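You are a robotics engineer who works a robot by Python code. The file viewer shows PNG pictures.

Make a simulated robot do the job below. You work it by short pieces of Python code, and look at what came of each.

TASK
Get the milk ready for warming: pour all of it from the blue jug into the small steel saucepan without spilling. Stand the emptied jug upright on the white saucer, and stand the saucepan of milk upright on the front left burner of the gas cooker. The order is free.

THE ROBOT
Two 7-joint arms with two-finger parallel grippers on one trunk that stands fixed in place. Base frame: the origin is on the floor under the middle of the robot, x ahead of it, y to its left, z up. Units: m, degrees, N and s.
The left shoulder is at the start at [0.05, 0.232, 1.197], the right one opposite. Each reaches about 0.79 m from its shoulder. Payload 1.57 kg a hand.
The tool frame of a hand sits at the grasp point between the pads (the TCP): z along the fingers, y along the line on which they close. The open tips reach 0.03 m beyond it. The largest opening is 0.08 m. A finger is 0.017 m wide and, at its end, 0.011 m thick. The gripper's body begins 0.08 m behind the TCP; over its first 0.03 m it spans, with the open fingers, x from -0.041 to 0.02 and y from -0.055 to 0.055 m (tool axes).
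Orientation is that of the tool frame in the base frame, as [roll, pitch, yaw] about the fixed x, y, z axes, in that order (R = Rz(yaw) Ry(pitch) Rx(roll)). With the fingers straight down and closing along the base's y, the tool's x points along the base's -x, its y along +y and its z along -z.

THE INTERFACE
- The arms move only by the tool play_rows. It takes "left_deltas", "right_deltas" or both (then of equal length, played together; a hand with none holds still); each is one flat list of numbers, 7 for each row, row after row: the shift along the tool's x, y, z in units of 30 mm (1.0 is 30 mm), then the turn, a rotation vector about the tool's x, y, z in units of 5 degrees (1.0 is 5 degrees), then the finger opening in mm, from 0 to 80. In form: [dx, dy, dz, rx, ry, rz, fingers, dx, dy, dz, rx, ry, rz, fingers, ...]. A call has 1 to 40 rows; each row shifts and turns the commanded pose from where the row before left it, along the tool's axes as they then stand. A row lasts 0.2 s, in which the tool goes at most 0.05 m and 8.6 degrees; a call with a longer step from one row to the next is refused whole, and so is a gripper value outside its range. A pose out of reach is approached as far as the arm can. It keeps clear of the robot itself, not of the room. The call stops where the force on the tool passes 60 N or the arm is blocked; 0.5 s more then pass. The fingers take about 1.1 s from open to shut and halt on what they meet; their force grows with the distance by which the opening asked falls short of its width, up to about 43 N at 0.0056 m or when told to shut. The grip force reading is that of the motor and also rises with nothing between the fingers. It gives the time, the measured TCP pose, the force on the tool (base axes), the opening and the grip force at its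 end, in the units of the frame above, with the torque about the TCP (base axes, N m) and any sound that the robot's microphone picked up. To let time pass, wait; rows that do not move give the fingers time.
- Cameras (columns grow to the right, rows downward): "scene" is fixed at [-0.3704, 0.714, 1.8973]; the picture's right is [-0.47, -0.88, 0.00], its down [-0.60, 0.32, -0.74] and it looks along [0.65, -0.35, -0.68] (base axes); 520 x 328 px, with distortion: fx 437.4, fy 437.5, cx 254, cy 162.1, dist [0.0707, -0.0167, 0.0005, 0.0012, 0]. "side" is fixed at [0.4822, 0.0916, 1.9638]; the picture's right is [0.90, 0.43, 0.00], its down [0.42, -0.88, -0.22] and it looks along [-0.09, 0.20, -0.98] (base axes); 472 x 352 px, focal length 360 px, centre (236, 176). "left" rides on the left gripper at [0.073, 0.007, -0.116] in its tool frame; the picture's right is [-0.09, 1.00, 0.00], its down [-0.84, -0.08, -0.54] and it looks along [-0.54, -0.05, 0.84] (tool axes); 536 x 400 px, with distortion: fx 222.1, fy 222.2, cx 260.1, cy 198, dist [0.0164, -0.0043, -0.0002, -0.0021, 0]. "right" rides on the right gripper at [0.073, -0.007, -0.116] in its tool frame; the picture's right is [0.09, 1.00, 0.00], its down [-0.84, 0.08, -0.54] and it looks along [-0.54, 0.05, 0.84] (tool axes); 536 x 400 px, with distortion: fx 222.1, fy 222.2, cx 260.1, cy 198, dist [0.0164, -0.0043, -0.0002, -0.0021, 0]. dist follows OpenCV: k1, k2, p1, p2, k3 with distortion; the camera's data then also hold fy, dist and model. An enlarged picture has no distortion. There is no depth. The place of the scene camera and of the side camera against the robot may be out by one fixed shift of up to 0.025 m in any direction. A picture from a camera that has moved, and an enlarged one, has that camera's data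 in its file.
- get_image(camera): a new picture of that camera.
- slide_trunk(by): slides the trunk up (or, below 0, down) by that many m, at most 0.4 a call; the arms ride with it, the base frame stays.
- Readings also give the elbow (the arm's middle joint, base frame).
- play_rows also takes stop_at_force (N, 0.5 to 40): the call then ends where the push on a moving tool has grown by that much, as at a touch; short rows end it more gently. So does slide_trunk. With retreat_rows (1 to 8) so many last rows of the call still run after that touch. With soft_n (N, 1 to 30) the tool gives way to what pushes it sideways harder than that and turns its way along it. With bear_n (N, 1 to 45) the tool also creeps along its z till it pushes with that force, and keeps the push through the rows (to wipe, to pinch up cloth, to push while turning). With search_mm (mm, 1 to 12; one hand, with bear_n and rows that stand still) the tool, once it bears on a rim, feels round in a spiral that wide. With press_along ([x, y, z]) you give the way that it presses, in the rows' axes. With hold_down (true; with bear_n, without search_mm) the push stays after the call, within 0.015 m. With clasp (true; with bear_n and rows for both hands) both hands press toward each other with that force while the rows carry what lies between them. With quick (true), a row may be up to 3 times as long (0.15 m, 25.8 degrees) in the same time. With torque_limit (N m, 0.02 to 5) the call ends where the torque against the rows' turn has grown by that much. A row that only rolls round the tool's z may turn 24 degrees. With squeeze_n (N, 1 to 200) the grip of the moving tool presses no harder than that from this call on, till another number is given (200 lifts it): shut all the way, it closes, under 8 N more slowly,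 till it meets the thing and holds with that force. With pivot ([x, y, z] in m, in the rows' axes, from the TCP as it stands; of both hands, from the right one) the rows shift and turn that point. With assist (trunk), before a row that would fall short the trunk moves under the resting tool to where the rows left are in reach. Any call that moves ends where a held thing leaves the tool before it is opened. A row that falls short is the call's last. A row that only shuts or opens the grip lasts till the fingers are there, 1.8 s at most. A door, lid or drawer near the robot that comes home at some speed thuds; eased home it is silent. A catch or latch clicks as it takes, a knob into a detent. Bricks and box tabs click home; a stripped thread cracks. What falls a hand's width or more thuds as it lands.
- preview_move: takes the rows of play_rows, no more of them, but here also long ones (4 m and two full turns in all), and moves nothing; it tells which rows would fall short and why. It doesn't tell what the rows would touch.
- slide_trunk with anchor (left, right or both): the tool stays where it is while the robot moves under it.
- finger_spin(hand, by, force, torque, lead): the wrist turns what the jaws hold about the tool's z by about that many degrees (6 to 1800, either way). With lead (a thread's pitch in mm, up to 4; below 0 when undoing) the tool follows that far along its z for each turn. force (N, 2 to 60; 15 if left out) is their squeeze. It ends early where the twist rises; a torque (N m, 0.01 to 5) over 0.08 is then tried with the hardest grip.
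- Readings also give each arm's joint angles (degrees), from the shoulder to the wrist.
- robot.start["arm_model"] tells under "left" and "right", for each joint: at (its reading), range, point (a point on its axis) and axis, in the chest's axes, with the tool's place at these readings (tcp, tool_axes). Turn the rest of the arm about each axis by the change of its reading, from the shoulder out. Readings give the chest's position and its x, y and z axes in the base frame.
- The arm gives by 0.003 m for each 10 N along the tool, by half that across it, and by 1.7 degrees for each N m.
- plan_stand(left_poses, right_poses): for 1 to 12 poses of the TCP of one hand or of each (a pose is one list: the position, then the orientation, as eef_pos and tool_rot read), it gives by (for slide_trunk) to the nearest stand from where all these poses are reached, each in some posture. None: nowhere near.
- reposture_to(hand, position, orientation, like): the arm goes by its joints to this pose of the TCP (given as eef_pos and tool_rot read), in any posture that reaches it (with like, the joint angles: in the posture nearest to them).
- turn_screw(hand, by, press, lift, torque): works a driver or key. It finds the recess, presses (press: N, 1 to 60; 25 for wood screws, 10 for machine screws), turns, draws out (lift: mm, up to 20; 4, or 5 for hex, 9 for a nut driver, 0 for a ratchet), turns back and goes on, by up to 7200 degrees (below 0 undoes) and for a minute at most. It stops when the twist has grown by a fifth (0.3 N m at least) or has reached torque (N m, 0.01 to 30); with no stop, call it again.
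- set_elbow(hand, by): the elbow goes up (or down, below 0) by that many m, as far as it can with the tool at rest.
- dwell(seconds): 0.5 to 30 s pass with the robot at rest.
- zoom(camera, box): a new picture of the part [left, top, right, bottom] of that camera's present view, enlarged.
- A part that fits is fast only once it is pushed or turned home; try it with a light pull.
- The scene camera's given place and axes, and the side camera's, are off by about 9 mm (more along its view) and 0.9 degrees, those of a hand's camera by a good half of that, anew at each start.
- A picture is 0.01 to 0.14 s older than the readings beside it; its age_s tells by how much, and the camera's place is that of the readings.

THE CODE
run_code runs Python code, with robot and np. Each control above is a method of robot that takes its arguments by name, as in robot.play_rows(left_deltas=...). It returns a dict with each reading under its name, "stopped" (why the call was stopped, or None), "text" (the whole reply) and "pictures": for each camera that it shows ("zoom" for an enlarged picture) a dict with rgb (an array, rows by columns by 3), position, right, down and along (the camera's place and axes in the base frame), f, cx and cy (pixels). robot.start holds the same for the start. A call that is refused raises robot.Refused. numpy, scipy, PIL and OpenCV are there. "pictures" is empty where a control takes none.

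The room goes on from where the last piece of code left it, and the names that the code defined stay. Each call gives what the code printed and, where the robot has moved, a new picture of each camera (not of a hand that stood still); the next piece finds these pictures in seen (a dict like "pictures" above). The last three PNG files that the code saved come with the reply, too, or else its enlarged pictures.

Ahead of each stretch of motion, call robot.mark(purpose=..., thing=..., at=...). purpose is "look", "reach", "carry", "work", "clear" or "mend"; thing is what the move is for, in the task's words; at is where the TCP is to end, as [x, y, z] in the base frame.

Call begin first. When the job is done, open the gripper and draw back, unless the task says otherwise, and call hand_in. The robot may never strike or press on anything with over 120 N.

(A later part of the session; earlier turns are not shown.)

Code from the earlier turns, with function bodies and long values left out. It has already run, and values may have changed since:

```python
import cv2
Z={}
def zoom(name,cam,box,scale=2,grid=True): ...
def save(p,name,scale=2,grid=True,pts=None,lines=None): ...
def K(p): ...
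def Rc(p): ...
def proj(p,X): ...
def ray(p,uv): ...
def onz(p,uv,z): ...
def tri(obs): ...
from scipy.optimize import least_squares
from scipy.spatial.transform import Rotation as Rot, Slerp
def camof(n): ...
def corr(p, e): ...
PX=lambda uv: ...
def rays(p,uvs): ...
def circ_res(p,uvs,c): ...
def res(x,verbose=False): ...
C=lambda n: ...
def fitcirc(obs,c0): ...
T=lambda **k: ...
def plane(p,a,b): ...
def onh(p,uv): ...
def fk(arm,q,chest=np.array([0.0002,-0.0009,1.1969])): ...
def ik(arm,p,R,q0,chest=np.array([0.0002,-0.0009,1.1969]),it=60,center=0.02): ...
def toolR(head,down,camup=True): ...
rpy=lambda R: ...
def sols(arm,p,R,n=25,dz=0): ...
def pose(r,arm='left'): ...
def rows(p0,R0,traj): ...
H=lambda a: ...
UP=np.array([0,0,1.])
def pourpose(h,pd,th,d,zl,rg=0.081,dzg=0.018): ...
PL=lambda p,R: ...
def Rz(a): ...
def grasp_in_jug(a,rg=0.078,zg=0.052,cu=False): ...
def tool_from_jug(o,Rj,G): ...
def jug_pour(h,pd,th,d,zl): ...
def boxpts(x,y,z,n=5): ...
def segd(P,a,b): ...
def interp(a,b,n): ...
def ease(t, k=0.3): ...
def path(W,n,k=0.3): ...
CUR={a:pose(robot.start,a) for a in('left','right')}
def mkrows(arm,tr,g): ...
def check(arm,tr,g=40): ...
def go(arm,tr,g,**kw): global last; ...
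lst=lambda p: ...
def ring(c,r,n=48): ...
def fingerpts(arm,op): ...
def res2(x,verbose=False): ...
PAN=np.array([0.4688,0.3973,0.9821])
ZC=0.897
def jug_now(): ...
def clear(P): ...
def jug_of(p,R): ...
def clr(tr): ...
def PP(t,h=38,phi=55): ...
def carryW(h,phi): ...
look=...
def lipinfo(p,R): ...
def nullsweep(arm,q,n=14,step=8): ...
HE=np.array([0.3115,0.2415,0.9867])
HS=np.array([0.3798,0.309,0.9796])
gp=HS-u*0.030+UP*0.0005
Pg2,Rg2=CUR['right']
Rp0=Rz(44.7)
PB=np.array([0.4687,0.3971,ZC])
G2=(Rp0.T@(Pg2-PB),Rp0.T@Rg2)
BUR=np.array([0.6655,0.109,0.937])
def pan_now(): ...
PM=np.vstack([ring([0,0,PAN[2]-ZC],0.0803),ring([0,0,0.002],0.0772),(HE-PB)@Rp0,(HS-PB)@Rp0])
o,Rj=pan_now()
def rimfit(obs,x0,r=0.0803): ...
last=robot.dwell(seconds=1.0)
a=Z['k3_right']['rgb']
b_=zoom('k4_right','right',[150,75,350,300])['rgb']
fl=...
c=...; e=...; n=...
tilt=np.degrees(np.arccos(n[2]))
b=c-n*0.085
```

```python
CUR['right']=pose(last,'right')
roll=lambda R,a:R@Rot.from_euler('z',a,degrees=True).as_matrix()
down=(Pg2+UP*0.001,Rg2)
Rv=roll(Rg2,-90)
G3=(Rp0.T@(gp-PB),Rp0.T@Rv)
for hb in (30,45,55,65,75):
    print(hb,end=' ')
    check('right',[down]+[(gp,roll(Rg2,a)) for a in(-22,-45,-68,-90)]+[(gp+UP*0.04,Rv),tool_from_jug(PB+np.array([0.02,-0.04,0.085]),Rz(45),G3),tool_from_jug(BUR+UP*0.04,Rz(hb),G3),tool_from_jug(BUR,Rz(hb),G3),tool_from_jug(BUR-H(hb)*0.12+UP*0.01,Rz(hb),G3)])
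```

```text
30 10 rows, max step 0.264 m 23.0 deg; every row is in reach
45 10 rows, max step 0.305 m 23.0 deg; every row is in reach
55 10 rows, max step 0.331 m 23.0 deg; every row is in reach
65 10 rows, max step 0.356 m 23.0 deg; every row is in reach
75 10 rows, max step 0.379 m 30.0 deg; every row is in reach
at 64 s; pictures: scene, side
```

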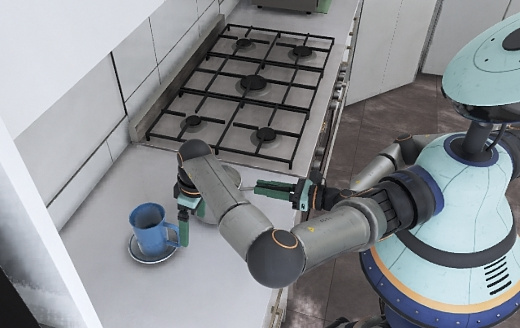

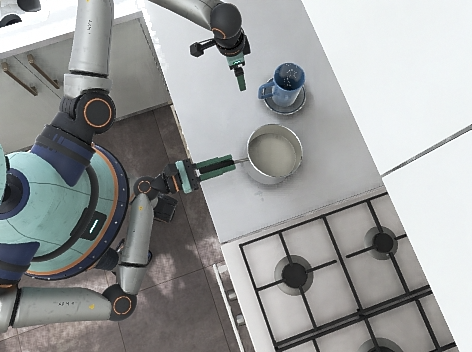

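```python
robot.mark(purpose='mend',thing='saucepan of milk',at=lst(gp))
tr=path([CUR['right'],down],8,0.45)
go('right',tr+[tr[-1]],[0]*8+[44])
mp=np.vstack([HE,HS,(HE+HS)/2,fingerpts('right',last['right_opening']),ring(PAN,0.0803)])
for n,box in (('k5_right',[150,75,350,300]),('k5_scene',[225,165,320,225]),('k5_side',[180,110,315,205])):
    zoom(n,camof(n),box); save(C(n),n,pts=mp)
```

```text
stopped: None | err [-0.0007 -0.0011 -0.0016] [-0.6  0.5 -0.2]
clock: 67.3
right_eef_pos: [0.3571, 0.2878, 0.9804]
right_tool_rot: [-178.0, -84.6, 42.5]
right_force: [-0.3, 0.0, 0.1]
right_ft_torque: [0.0, 0.0, 0.0]
right_opening: 0.0433
right_gripper_force: 0.1
right_joint angles: [53.8, -15.3, -102.2, 86.4, -30.1, -61.8, -89.3]
right_elbow: [0.2724, -0.1362, 1.027]
right joints allow a turn about the tool's z of: [10.0, -100.0]
trunk travel left (down, up): [-0.363, 0.08]
chest position: [-0.0007, 0.0008, 1.1954]
at 67 s; pictures: scene, right, side, k5_right.png, k5_scene.png, k5_side.png
```

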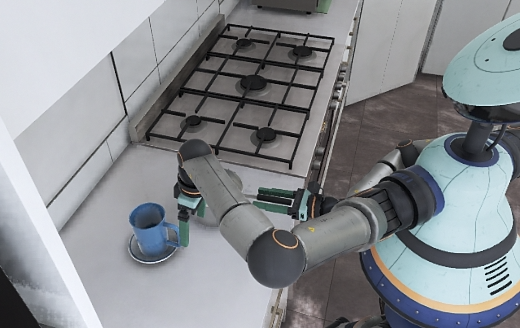

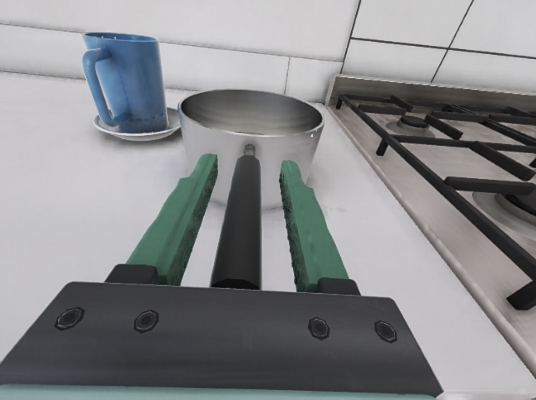

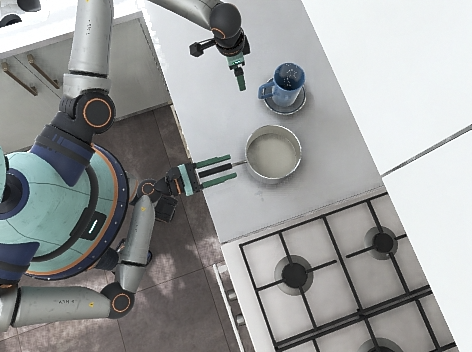

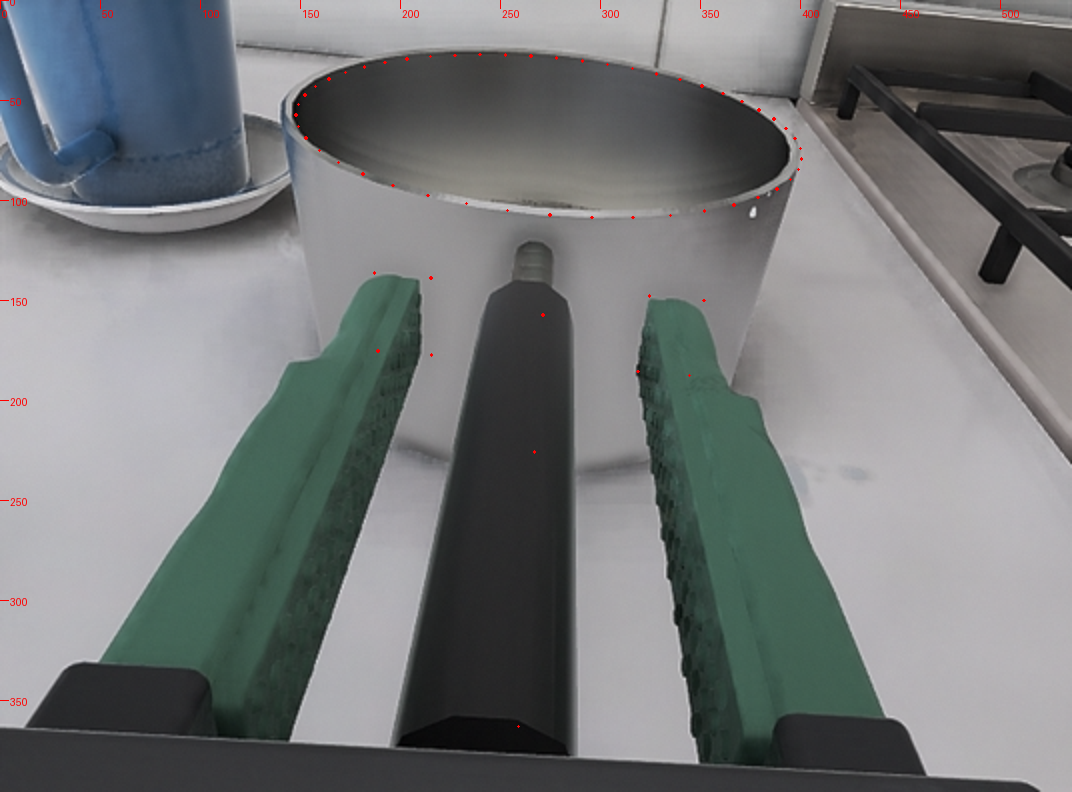

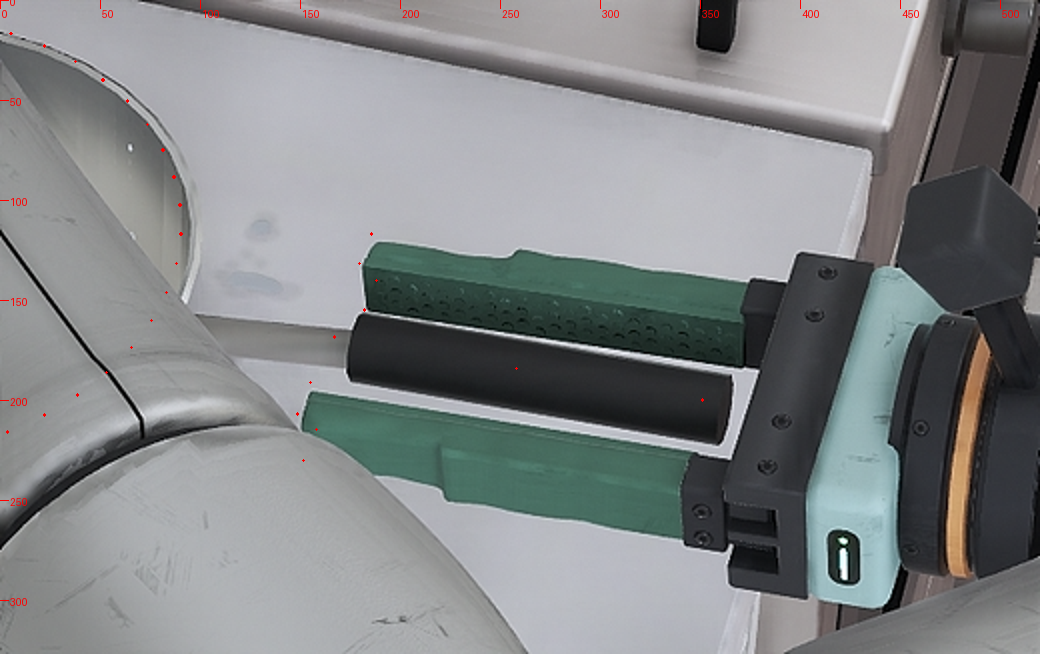

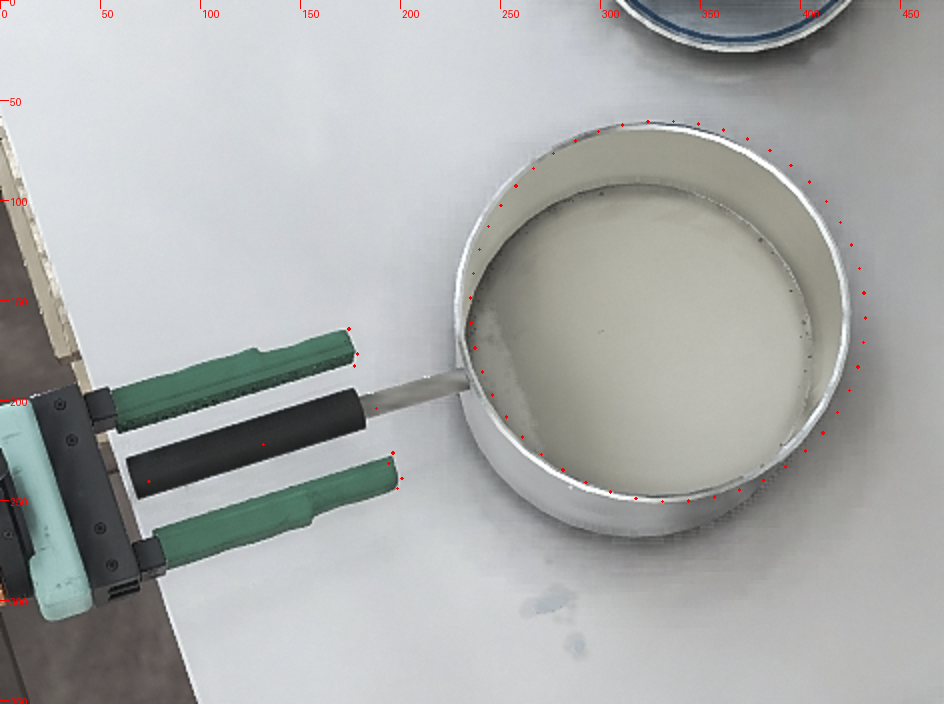

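```python
dS=onz(C('k5_side'),PX((361,409)),HS[2])-onz(C('pan_side'),PX((307,435)),HS[2])
dE=onz(C('k5_side'),PX((133,478)),HE[2])-onz(C('pan_side'),PX((52,515)),HE[2])
print(dS,dE,T(k5_side=(361,409),k5_scene=(354,348)),T(k5_side=(133,478),k5_scene=(725,409)))
HS2=HS+dS;HE2=HE+dE;u2=(HS2-HE2)/np.linalg.norm(HS2-HE2);h2=np.degrees(np.arctan2(u2[1],u2[0]))
rimuv=[(454,305),(475,222),(540,152),(645,121),(745,142),(820,210),(851,315),(825,415),(755,480),(660,502),(555,478),(480,405)]
sc=least_squares(lambda c:circ_res(C('k5_side'),rimuv,np.r_[c,PAN[2],0.0803]),PAN[:2]);print(sc.x,h2,np.degrees(np.arctan2(*(sc.x-HE2[:2])[::-1])))
PB=np.r_[sc.x,ZC];h2=np.degrees(np.arctan2(*(sc.x-HE2[:2])[::-1]))
gp2=HS2-u2*0.027+UP*0.0015;Rv=roll(toolR(h2,4.3),-90);print(gp2)
tr=path([CUR['right'],(gp2,Rv)],14,0.2)
if check('right',tr):
    go('right',tr,44)
    mp=np.vstack([HE2,HS2,(HE2+HS2)/2,fingerpts('right',last['right_opening'])])
    for n,box in (('k6_right',[160,115,340,300]),('k6_scene',[235,170,320,225]),('k6_side',[175,140,255,200])):
        zoom(n,camof(n),box); save(C(n),n,pts=mp)
```

```text
[-0.0058 -0.0028  0.    ] [-0.0062 -0.0019  0.    ] (array([0.3742, 0.3062, 0.9794]), [0.0002, 0.0002]) (array([0.3052, 0.2394, 0.9884]), [0.0003, 0.0003])
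[0.4635 0.3943] 44.09143609298481 44.37420933271918
[0.3547 0.2874 0.9831]
14 rows, max step 0.000 m 8.1 deg; every row is in reach
stopped: None | err [ 0.0003 -0.0003  0.0012] [0.2 0.1 0.1]
clock: 70.3
right_eef_pos: [0.355, 0.2871, 0.9843]
right_tool_rot: [94.2, -0.2, 134.5]
right_force: [0.3, 0.8, -0.2]
right_ft_torque: [0.02, 0.01, 0.02]
right_opening: 0.0433
right_gripper_force: 0.0
right_joint angles: [75.0, -23.2, -119.5, 86.5, -17.0, -71.6, -156.2]
right_elbow: [0.3028, -0.1012, 1.1173]
right joints allow a turn about the tool's z of: [80.0, -10.0]
trunk travel left (down, up): [-0.363, 0.08]
chest position: [-0.0007, 0.0008, 1.1955]
at 70 s; pictures: scene, right, side, k6_right.png, k6_scene.png, k6_side.png
```

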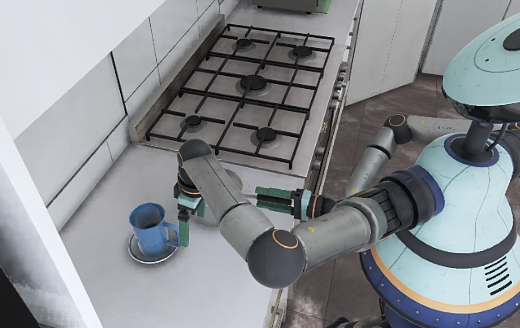

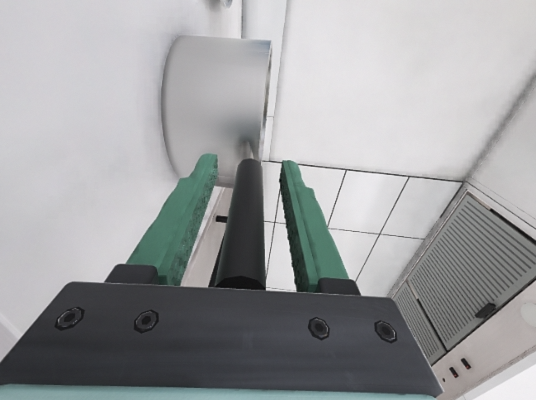

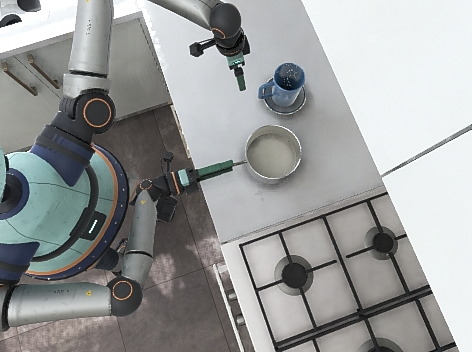

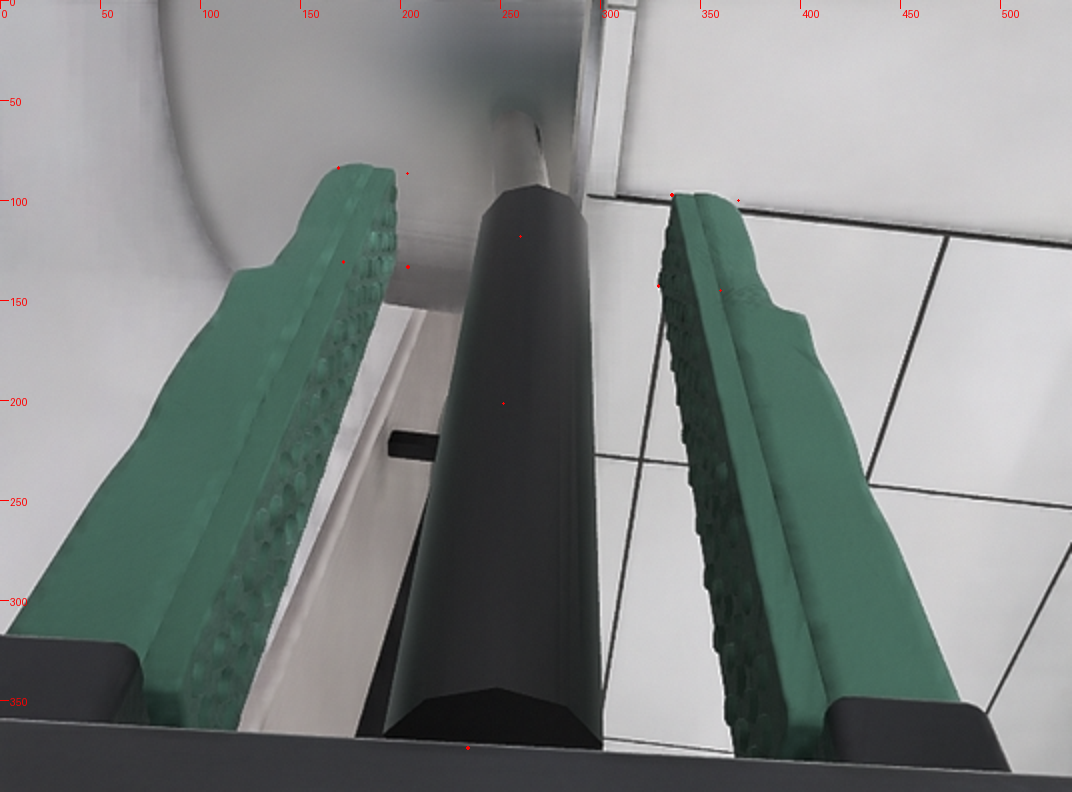

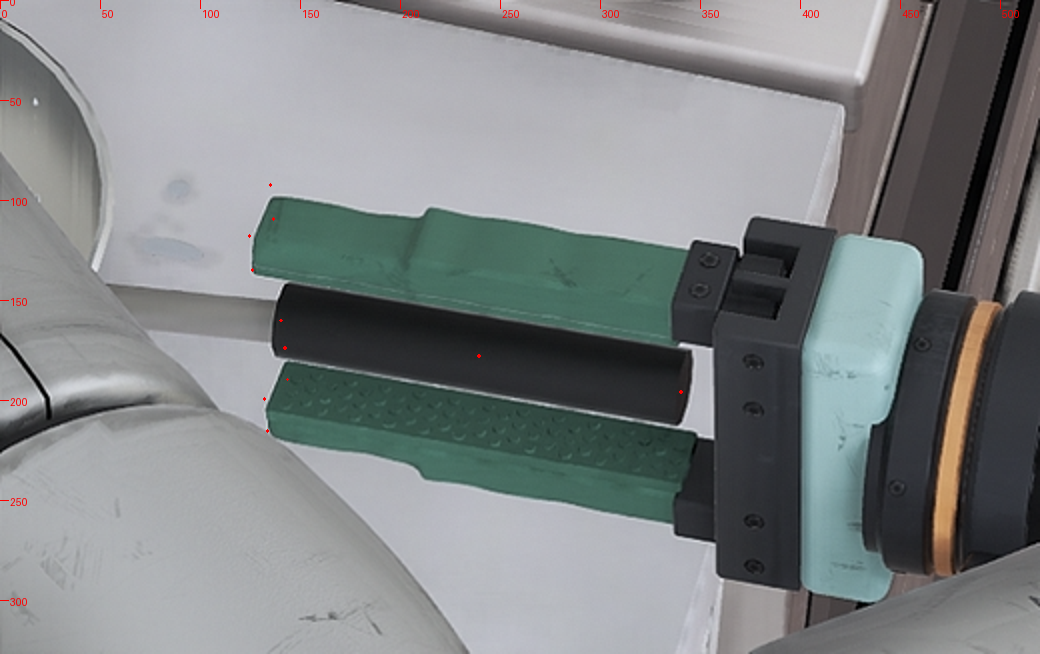

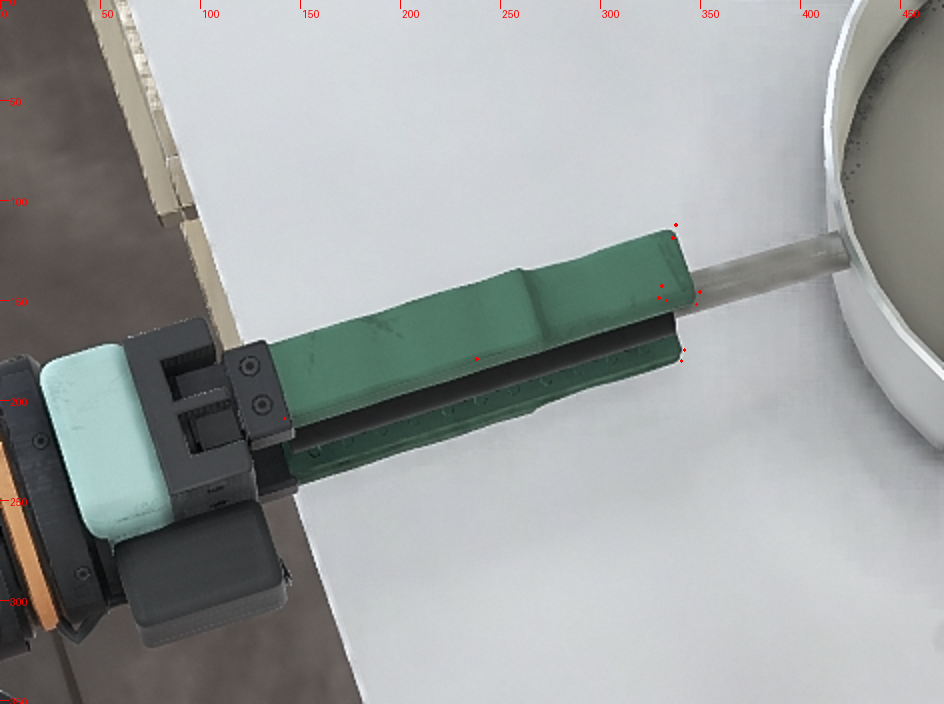

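```python
go('right',[CUR['right']],0)
Pg3,Rg3=CUR['right'];Rp0=Rz(h2)
G2=(Rp0.T@(Pg3-PB),Rp0.T@Rg3)
PM=np.vstack([ring([0,0,PAN[2]-ZC],0.0803),ring([0,0,0.002],0.0772),(HE2-PB)@Rp0,(HS2-PB)@Rp0])
o,Rj=pan_now();zoom('k7_right','right',[140,20,340,300]);save(C('k7_right'),'k7_right',pts=PM@Rj.T+o)
if 0.012<last['right_opening']<0.024 and last['stopped'] is None:
    robot.mark(purpose='carry',thing='saucepan of milk',at=lst(tool_from_jug(BUR,Rz(50),G2)[0]))
    tr=path([CUR['right'],(Pg3+UP*0.02,Rg3),(Pg3+np.array([0.003,-0.004,0.04]),Rg3)],8,0.5)
    if check('right',tr,0): go('right',tr,0)
o,Rj=pan_now();print(o,rpy(Rj))
for n,box in (('k8_right',[140,20,340,300]),('k8_left',[0,80,200,270])):
    zoom(n,camof(n),box); save(C(n),n,pts=PM@Rj.T+o)
```

```text
stopped: None | err [-0.0003  0.0011  0.0008] [-0.2 -0.1 -0.1]
clock: 71.1
right_eef_pos: [0.3547, 0.2882, 0.9851]
right_tool_rot: [94.3, 0.0, 134.4]
right_force: [-0.6, 0.6, -0.1]
right_mean force: [-0.12, -0.23, 0.29]
right_ft_torque: [0.43, -0.4, -0.18]
right_opening: 0.0181
right_gripper_force: 43.1
right_joint angles: [75.1, -23.3, -119.5, 86.5, -16.9, -71.6, -156.4]
right_elbow: [0.3026, -0.1004, 1.119]
right joints allow a turn about the tool's z of: [80.0, -10.0]
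trunk travel left (down, up): [-0.363, 0.08]
chest position: [-0.0007, 0.0008, 1.1955]
8 rows, max step 0.010 m 0.0 deg; every row is in reach
stopped: None | err [ 0.     -0.0001 -0.0038] [-0.5  0.9  0. ]
clock: 73.3
right_eef_pos: [0.3577, 0.2841, 1.0213]
right_tool_rot: [95.3, -0.3, 134.4]
right_force: [0.2, 1.2, -9.8]
right_ft_torque: [-1.0, 0.98, 0.03]
right_opening: 0.0181
right_gripper_force: 42.7
right_joint angles: [80.3, -21.1, -114.2, 92.4, -11.5, -72.0, -160.3]
right_elbow: [0.3125, -0.1086, 1.1441]
right joints allow a turn about the tool's z of: [90.0, -10.0]
trunk travel left (down, up): [-0.363, 0.08]
chest position: [0.001, 0.0013, 1.196]
[0.465  0.3895 0.9306] [ 0.2996  1.0001 44.3794]
at 73 s; pictures: scene, right, side, k7_right.png, k8_right.png, k8_left.png
```

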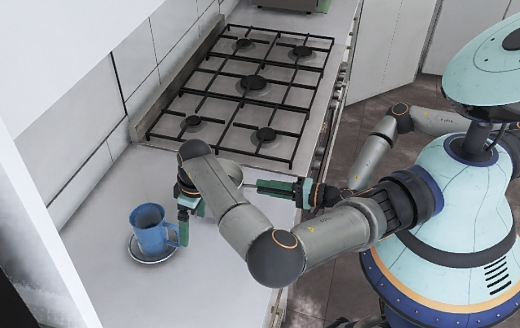

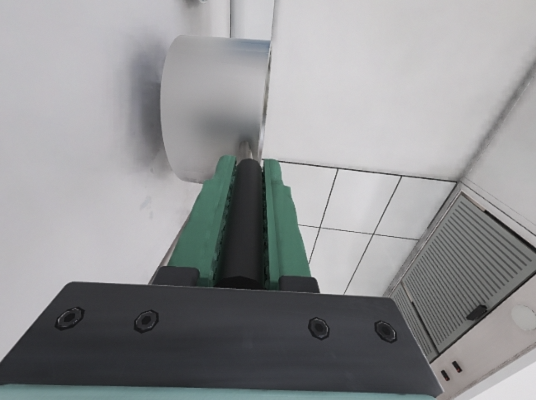

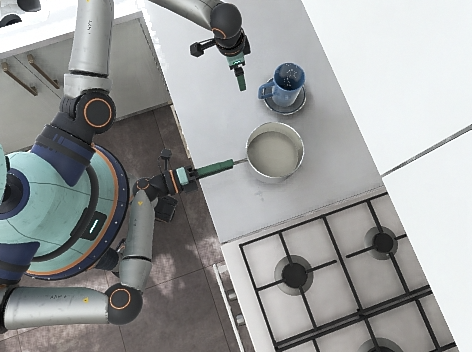

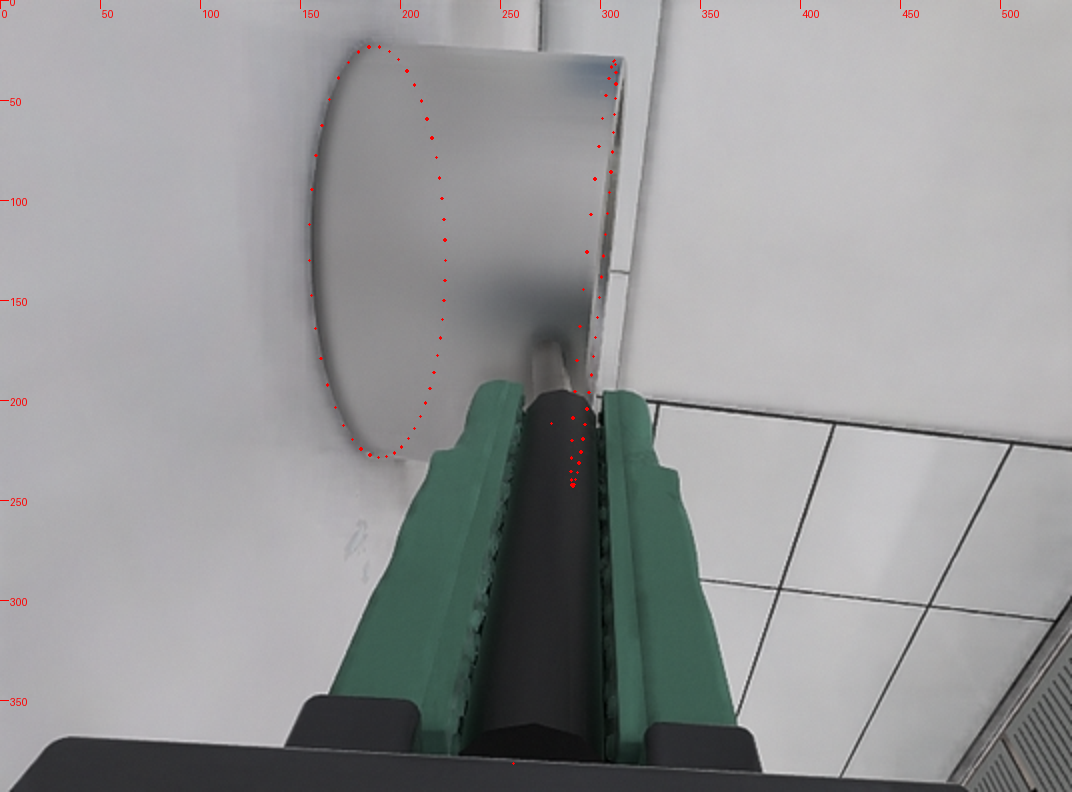

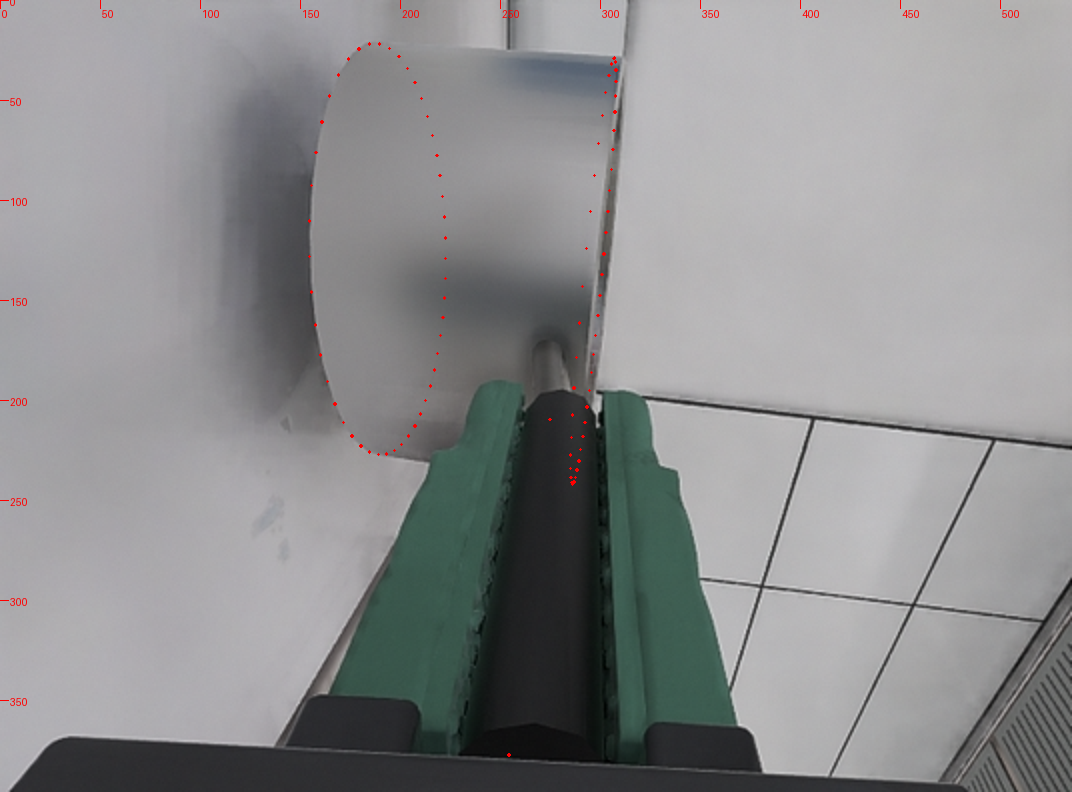

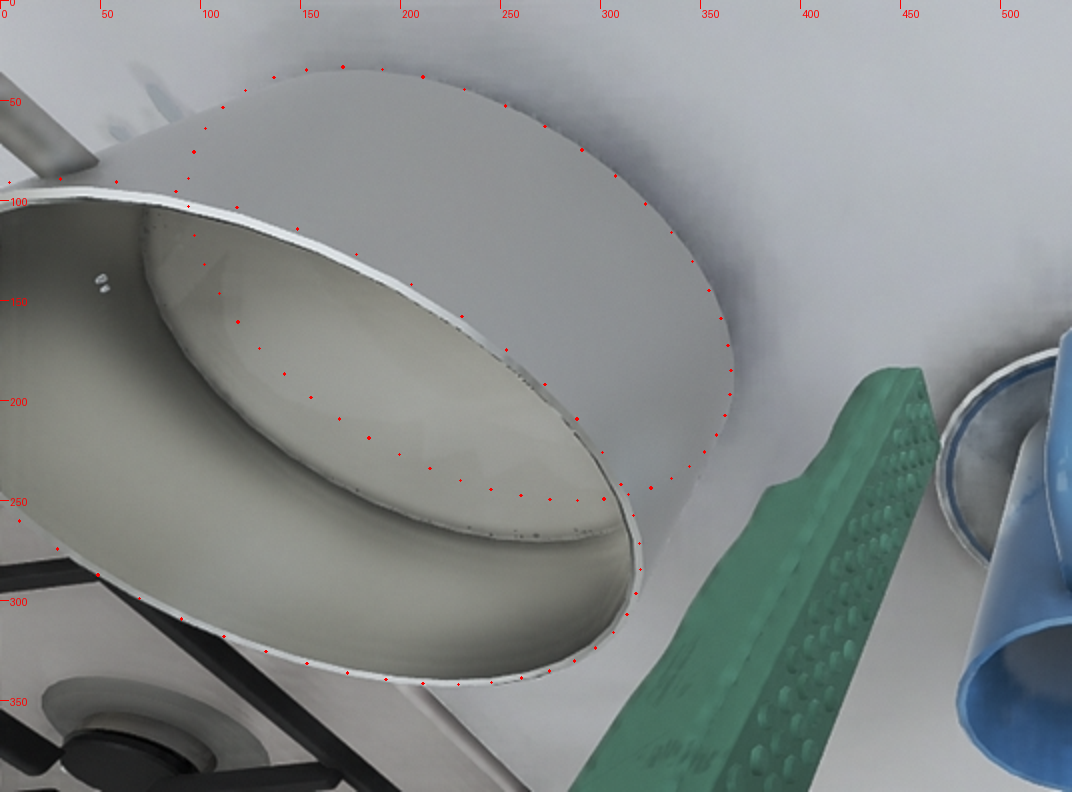

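```python
def carry2(hb):
    return path([CUR['right'],tool_from_jug(np.array([0.505,0.335,0.974]),Rz(h2+(hb-h2)*0.15),G2),tool_from_jug(np.array([0.635,0.152,0.974]),Rz(h2+(hb-h2)*0.87),G2),tool_from_jug(BUR+UP*0.015,Rz(hb),G2)],22,0.4)
for hb in (25,35,45,60,75):
    tr=carry2(hb);print(hb,end=' ');check('right',tr+[tool_from_jug(BUR,Rz(hb),G2),tool_from_jug(BUR-H(hb)*0.13+UP*0.01,Rz(hb),G2)],0)
    q=np.array(last['right_joint angles'])
    for i,(p,R) in enumerate(tr):
        q,e,m=ik('right',p,R,q,center=0.05,it=40)
        if i in(5,8,11,14,21): print('  ',i,q.round(),round(e,4),round(m),fk('right',q)[2][[3,5]].round(2).tolist())
```

```text
25 24 rows, max step 0.130 m 1.8 deg; every row is in reach
   5 [  89.  -17. -114.   99.   -7.  -74. -157.] 0.0 6 [[0.33, -0.13, 1.18], [0.22, 0.11, 1.07]]
   8 [  94.  -11. -116.  105.   -5.  -76. -153.] 0.0 12 [[0.34, -0.16, 1.21], [0.25, 0.08, 1.08]]
   11 [  98.   -3. -120.  109.   -6.  -76. -148.] 0.0 20 [[0.34, -0.2, 1.23], [0.28, 0.03, 1.08]]
   14 [ 101.    5. -124.  111.   -7.  -75. -145.] 0.0 23 [[0.34, -0.24, 1.24], [0.31, -0.01, 1.08]]
   21 [  98.   11. -127.  108.  -12.  -72. -144.] 0.0 20 [[0.34, -0.27, 1.22], [0.34, -0.04, 1.06]]
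35 24 rows, max step 0.130 m 0.8 deg; every row is in reach
   5 [  90.  -16. -114.  100.   -7.  -73. -157.] 0.0 7 [[0.33, -0.13, 1.19], [0.23, 0.11, 1.07]]
   8 [  96.   -7. -118.  106.   -8.  -72. -151.] 0.0 16 [[0.34, -0.18, 1.22], [0.26, 0.06, 1.08]]
   11 [  99.    3. -123.  111.  -12.  -68. -146.] 0.0 24 [[0.34, -0.23, 1.23], [0.3, 0.0, 1.08]]
   14 [ 101.   13. -126.  111.  -17.  -62. -142.] 0.0 21 [[0.34, -0.29, 1.24], [0.34, -0.05, 1.08]]
   21 [  96.   22. -126.  108.  -26.  -55. -141.] 0.0 21 [[0.33, -0.33, 1.22], [0.37, -0.1, 1.06]]
45 24 rows, max step 0.130 m 0.3 deg; every row is in reach
   5 [  90.  -15. -115.  100.   -8.  -72. -156.] 0.0 8 [[0.33, -0.14, 1.19], [0.23, 0.1, 1.07]]
   8 [  96.   -4. -119.  107.  -11.  -67. -149.] 0.0 19 [[0.34, -0.19, 1.22], [0.27, 0.04, 1.08]]
   11 [ 100.    9. -124.  110.  -19.  -59. -143.] 0.0 23 [[0.34, -0.26, 1.24], [0.32, -0.02, 1.08]]
   14 [ 100.   21. -126.  109.  -30.  -47. -137.] 0.0 21 [[0.33, -0.33, 1.24], [0.37, -0.09, 1.08]]
   21 [  92.   32. -121.  102.  -45.  -35. -131.] 0.0 26 [[0.31, -0.37, 1.2], [0.41, -0.15, 1.06]]
60 24 rows, max step 0.130 m 1.3 deg; every row is in reach
   5 [  91.  -14. -115.  101.   -9.  -69. -155.] 0.0 9 [[0.33, -0.15, 1.19], [0.24, 0.1, 1.07]]
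   8 [  97.    0. -120.  108.  -16.  -60. -146.] 0.0 23 [[0.34, -0.22, 1.22], [0.3, 0.02, 1.08]]
   11 [  98.   16. -123.  107.  -33.  -43. -136.] 0.0 24 [[0.34, -0.3, 1.23], [0.36, -0.06, 1.08]]
   14 [  91.   32. -114.   98.  -64.  -22. -116.] 0.0 33 [[0.31, -0.37, 1.19], [0.43, -0.14, 1.08]]
   21 [  89.   34. -116.   84. -115.  -25.  -66.] 0.0 31 [[0.3, -0.38, 1.18], [0.48, -0.2, 1.06]]
75 24 rows, max step 0.130 m 2.6 deg; every row is in reach
   5 [  92.  -12. -115.  102.  -10.  -67. -154.] 0.0 11 [[0.33, -0.15, 1.2], [0.25, 0.09, 1.07]]
   8 [  97.    5. -121.  107.  -23.  -51. -143.] 0.0 26 [[0.34, -0.24, 1.22], [0.32, 0.0, 1.08]]
   11 [  92.   23. -116.  100.  -55.  -25. -123.] 0.0 31 [[0.33, -0.33, 1.2], [0.41, -0.09, 1.08]]
   14 [  96.   27. -123.   81. -120.  -31.  -55.] 0.0 24 [[0.32, -0.35, 1.21], [0.5, -0.17, 1.08]]
   21 [  90.   21. -128.   51. -137.  -55.  -32.] 0.0 19 [[0.33, -0.32, 1.18], [0.57, -0.24, 1.06]]
at 73 s; pictures: scene, side
```

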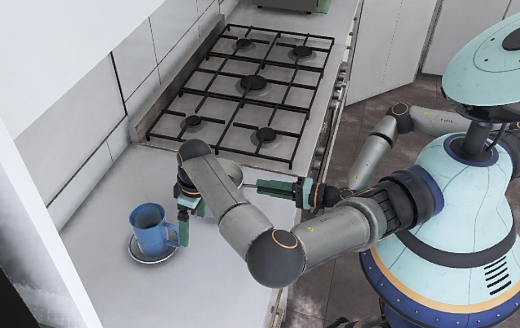

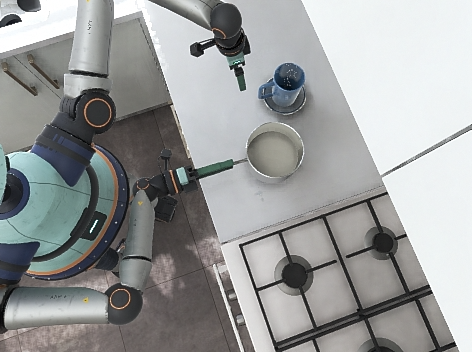

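```python
HB=27
tr=carry2(HB)
if check('right',tr,0):
    robot.mark(purpose='carry',thing='saucepan of milk',at=lst(tool_from_jug(BUR,Rz(HB),G2)[0]))
    go('right',tr,0)
    o,Rj=pan_now();print(o,rpy(Rj));look('k9',BUR+UP*0.04,w=55,pts=np.vstack([PM@Rj.T+o,BUR]))
    zoom('k9_right','right',[90,10,330,270]);save(C('k9_right'),'k9_right',pts=PM@Rj.T+o)
```

```text
22 rows, max step 0.025 m 1.6 deg; every row is in reach
stopped: None | err [0.0014 0.0003 0.0028] [ 0.3 -0.4  0.4]
clock: 79.2
right_eef_pos: [0.5314, 0.0405, 1.0429]
right_tool_rot: [93.8, -0.1, 117.4]
right_force: [-0.1, -0.3, -10.3]
right_ft_torque: [-0.66, 1.28, 0.0]
right_opening: 0.0181
right_gripper_force: 42.9
right_joint angles: [96.4, 15.9, -124.2, 109.4, -15.6, -67.7, -146.1]
right_elbow: [0.3354, -0.2979, 1.212]
right joints allow a turn about the tool's z of: [270.0, -50.0]
trunk travel left (down, up): [-0.363, 0.08]
chest position: [0.0007, -0.0002, 1.1925]
[0.6671 0.1107 0.9561] [ 0.1002 -0.5    27.3733]
at 79 s; pictures: scene, right, side, k9_scene.png, k9_side.png, k9_right.png
```

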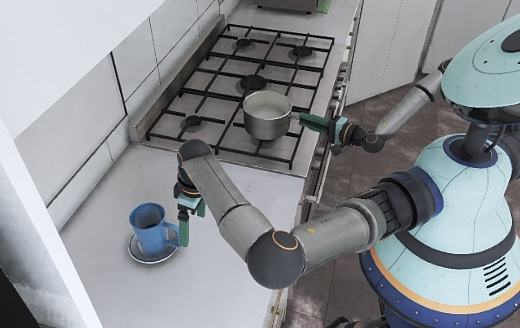

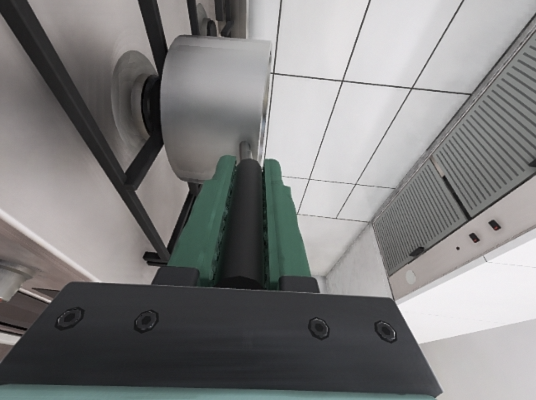

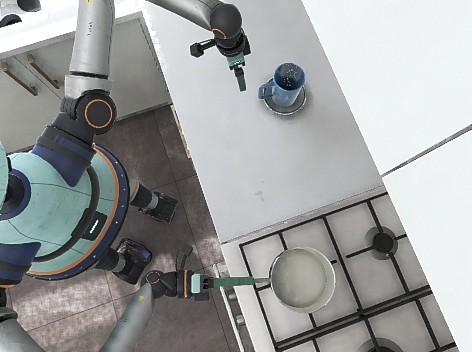

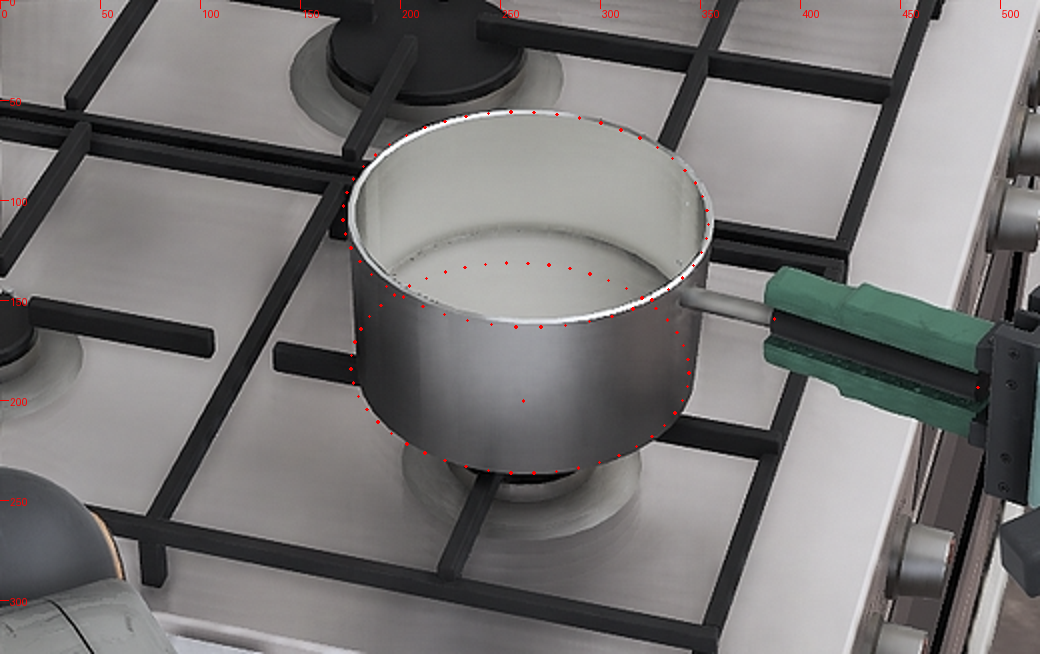

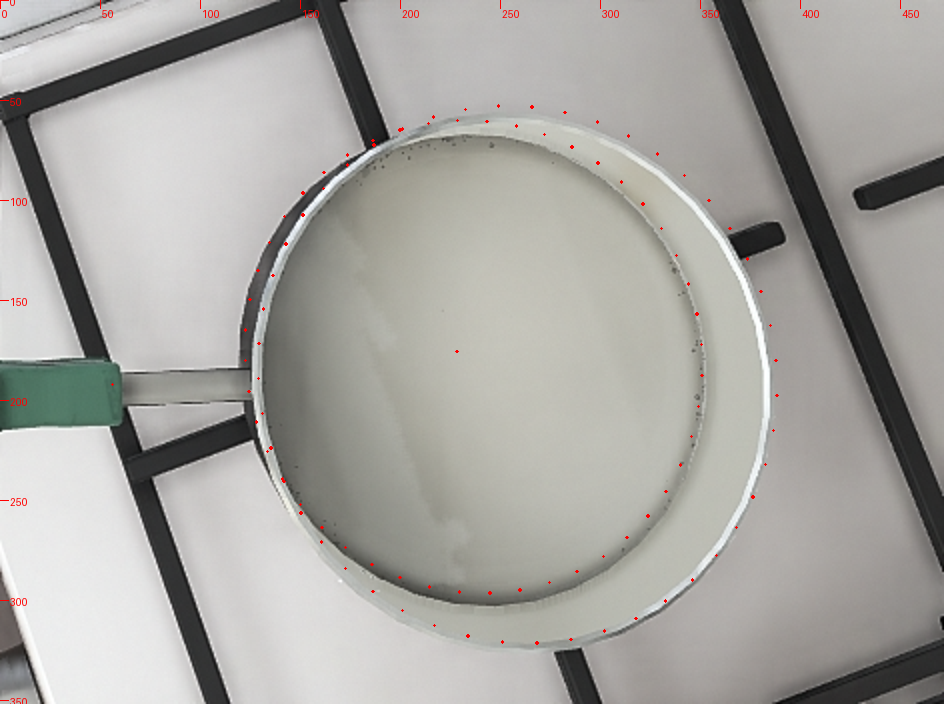

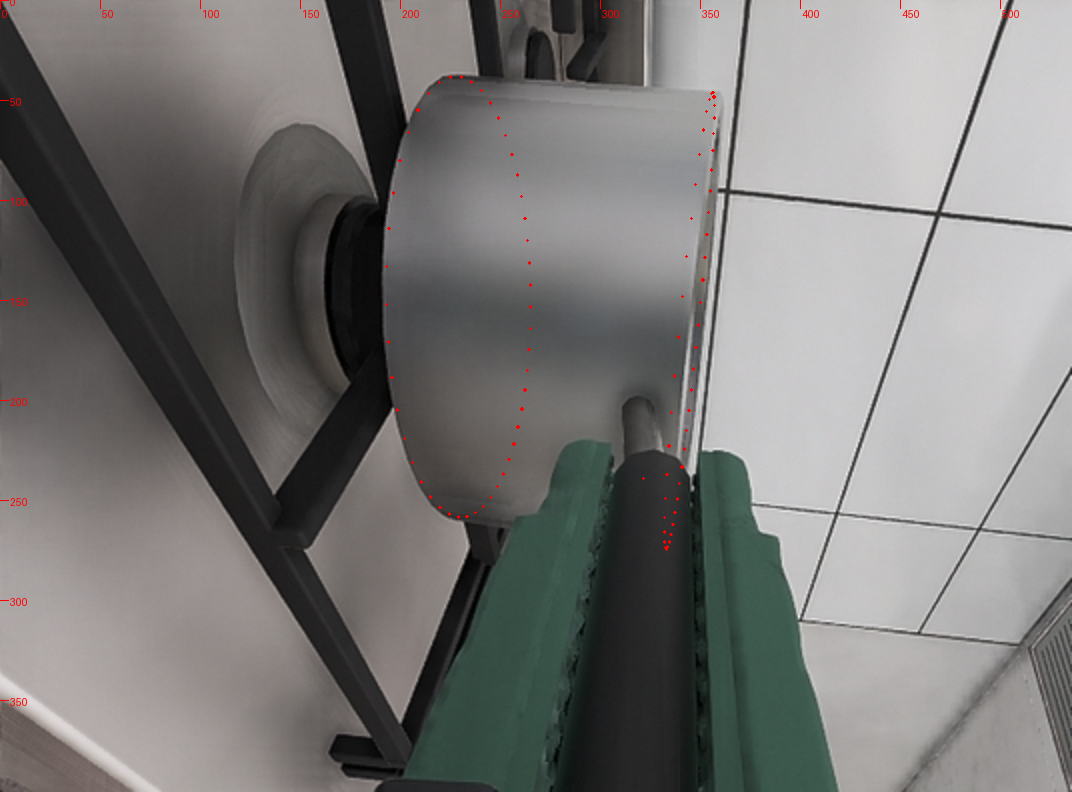

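```python
p,R=CUR['right']
Rt=Rot.from_rotvec(np.cross(UP,H(HB))*np.radians(1.0)).as_matrix()@R
tg=(p-UP*0.025+H(HB)*0.001,Rt)
full=interp((p,R),tg,100)
tr=[full[i-1] for i in (14,32,50,62,71,79,86,93,100)]
go('right',tr,0,stop_at_force=8);o,Rj=pan_now();print(o,rpy(Rj))
```

```text
stopped: stopped in row 6 (right hand): the force on the tool changed by as much as was asked; the commanded pose now lies on the row's line, as far along as the tool got | err [-0.0011 -0.0003  0.0126] [ 0.7 -1.9  0. ]
clock: 80.9
right_eef_pos: [0.5312, 0.0407, 1.0305]
right_tool_rot: [92.8, 0.1, 117.4]
right_force: [-0.8, 0.3, -4.3]
right_ft_torque: [-0.49, 0.85, 0.03]
right_opening: 0.0181
right_gripper_force: 43.0
right_joint angles: [93.9, 15.2, -125.1, 107.7, -18.6, -68.6, -145.0]
right_elbow: [0.3388, -0.2932, 1.2014]
right joints allow a turn about the tool's z of: [270.0, -50.0]
trunk travel left (down, up): [-0.361, 0.082]
chest position: [0.0018, -0.0005, 1.1922]
stopped in row 6 (right hand): the force on the tool changed by as much as was asked; the commanded pose now lies on the row's line, as far along as the tool got
[0.6683 0.1113 0.9464] [-0.0994 -1.5    27.3768]
at 81 s; pictures: scene, right, side
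```

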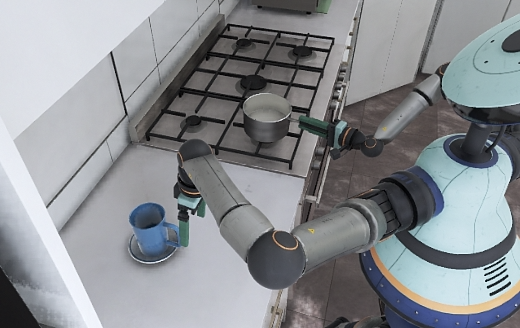

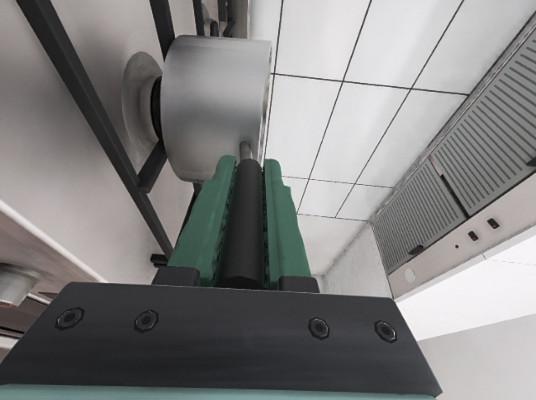

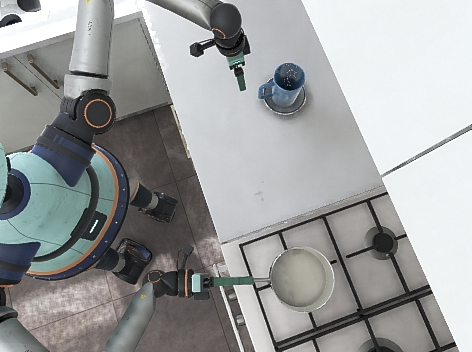

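```python
p,R=CUR['right'];piv=o+Rj@np.array([-0.075,0,0])
tr=[]
for a in (0.7,1.5,2.1,2.4):
    Q=Rot.from_rotvec(np.cross(UP,H(HB))*np.radians(a)).as_matrix();tr.append((piv+Q@(p-piv),Q@R))
go('right',tr,0,stop_at_force=8);o,Rj=pan_now();print(o,rpy(Rj))
```

```text
stopped: None | err [ 0.     -0.0006 -0.001 ] [ 0.4 -0.4 -0.2]
clock: 82.0
right_eef_pos: [0.5345, 0.0418, 1.0327]
right_tool_rot: [94.6, -0.1, 117.2]
right_force: [-0.4, -0.2, -4.6]
right_ft_torque: [-0.01, 0.15, -0.05]
right_opening: 0.0181
right_gripper_force: 43.1
right_joint angles: [95.2, 15.1, -124.3, 107.5, -15.6, -66.7, -145.8]
right_elbow: [0.3387, -0.2943, 1.2088]
right joints allow a turn about the tool's z of: [260.0, -50.0]
trunk travel left (down, up): [-0.361, 0.082]
chest position: [0.0018, -0.0005, 1.1922]
[0.6693 0.111  0.9438] [ 0.0999  0.3    27.1747]
at 82 s; pictures: scene, right, side
```

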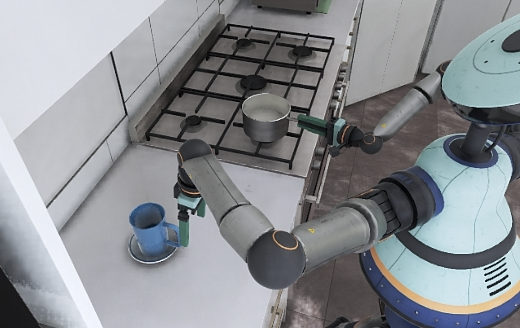

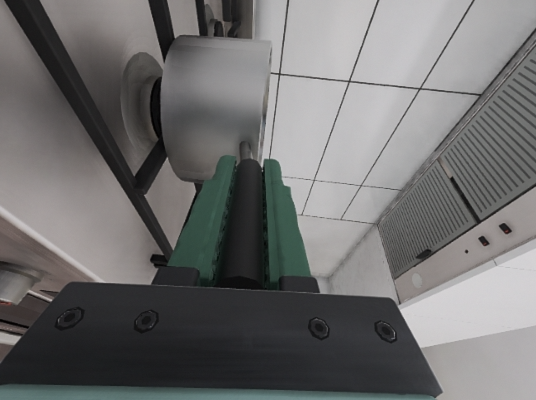

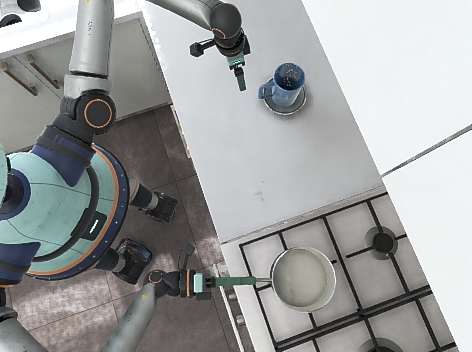

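```python
p,R=CUR['right'];side=H(HB-90)
end=(p-H(HB)*0.135+side*0.085+UP*0.045,Rz(8)@R)
tr=[(p-UP*0.001,R)]+path([(p-UP*0.001,R),(p-R[:,2]*0.055+side*0.04,R),end],10,0.4)
gs=[48,48,52,58,66,74,80,80,80,80,80]
if check('right',tr,gs):
    robot.mark(purpose='clear',thing='saucepan of milk',at=lst(end[0]))
    go('right',tr,gs)
    look('f1',BUR+UP*0.04,w=55,pts=np.vstack([ring(BUR+UP*0.089,0.0803),ring(BUR+UP*0.006,0.0772)]))
    zoom('f2_side','side',[190,50,380,260])
```

```text
11 rows, max step 0.028 m 2.2 deg; every row is in reach
stopped: None | err [0.0016 0.0005 0.0032] [-1.1  1.7 -0.1]
clock: 85.3
right_eef_pos: [0.4544, -0.0947, 1.0809]
right_tool_rot: [96.6, -0.2, 125.1]
right_force: [0.2, 1.1, -0.5]
right_ft_torque: [0.0, 0.0, 0.0]
right_opening: 0.0799
right_gripper_force: 0.0
right_joint angles: [108.9, 53.4, -134.2, 136.8, -30.1, -49.5, -148.7]
right_elbow: [0.2327, -0.4601, 1.2415]
right joints allow a turn about the tool's z of: [360.0, -30.0]
trunk travel left (down, up): [-0.361, 0.082]
chest position: [0.0003, -0.0003, 1.1941]
at 85 s; pictures: scene, right, side, f1_scene.png, f1_side.png, f2_side.png
```

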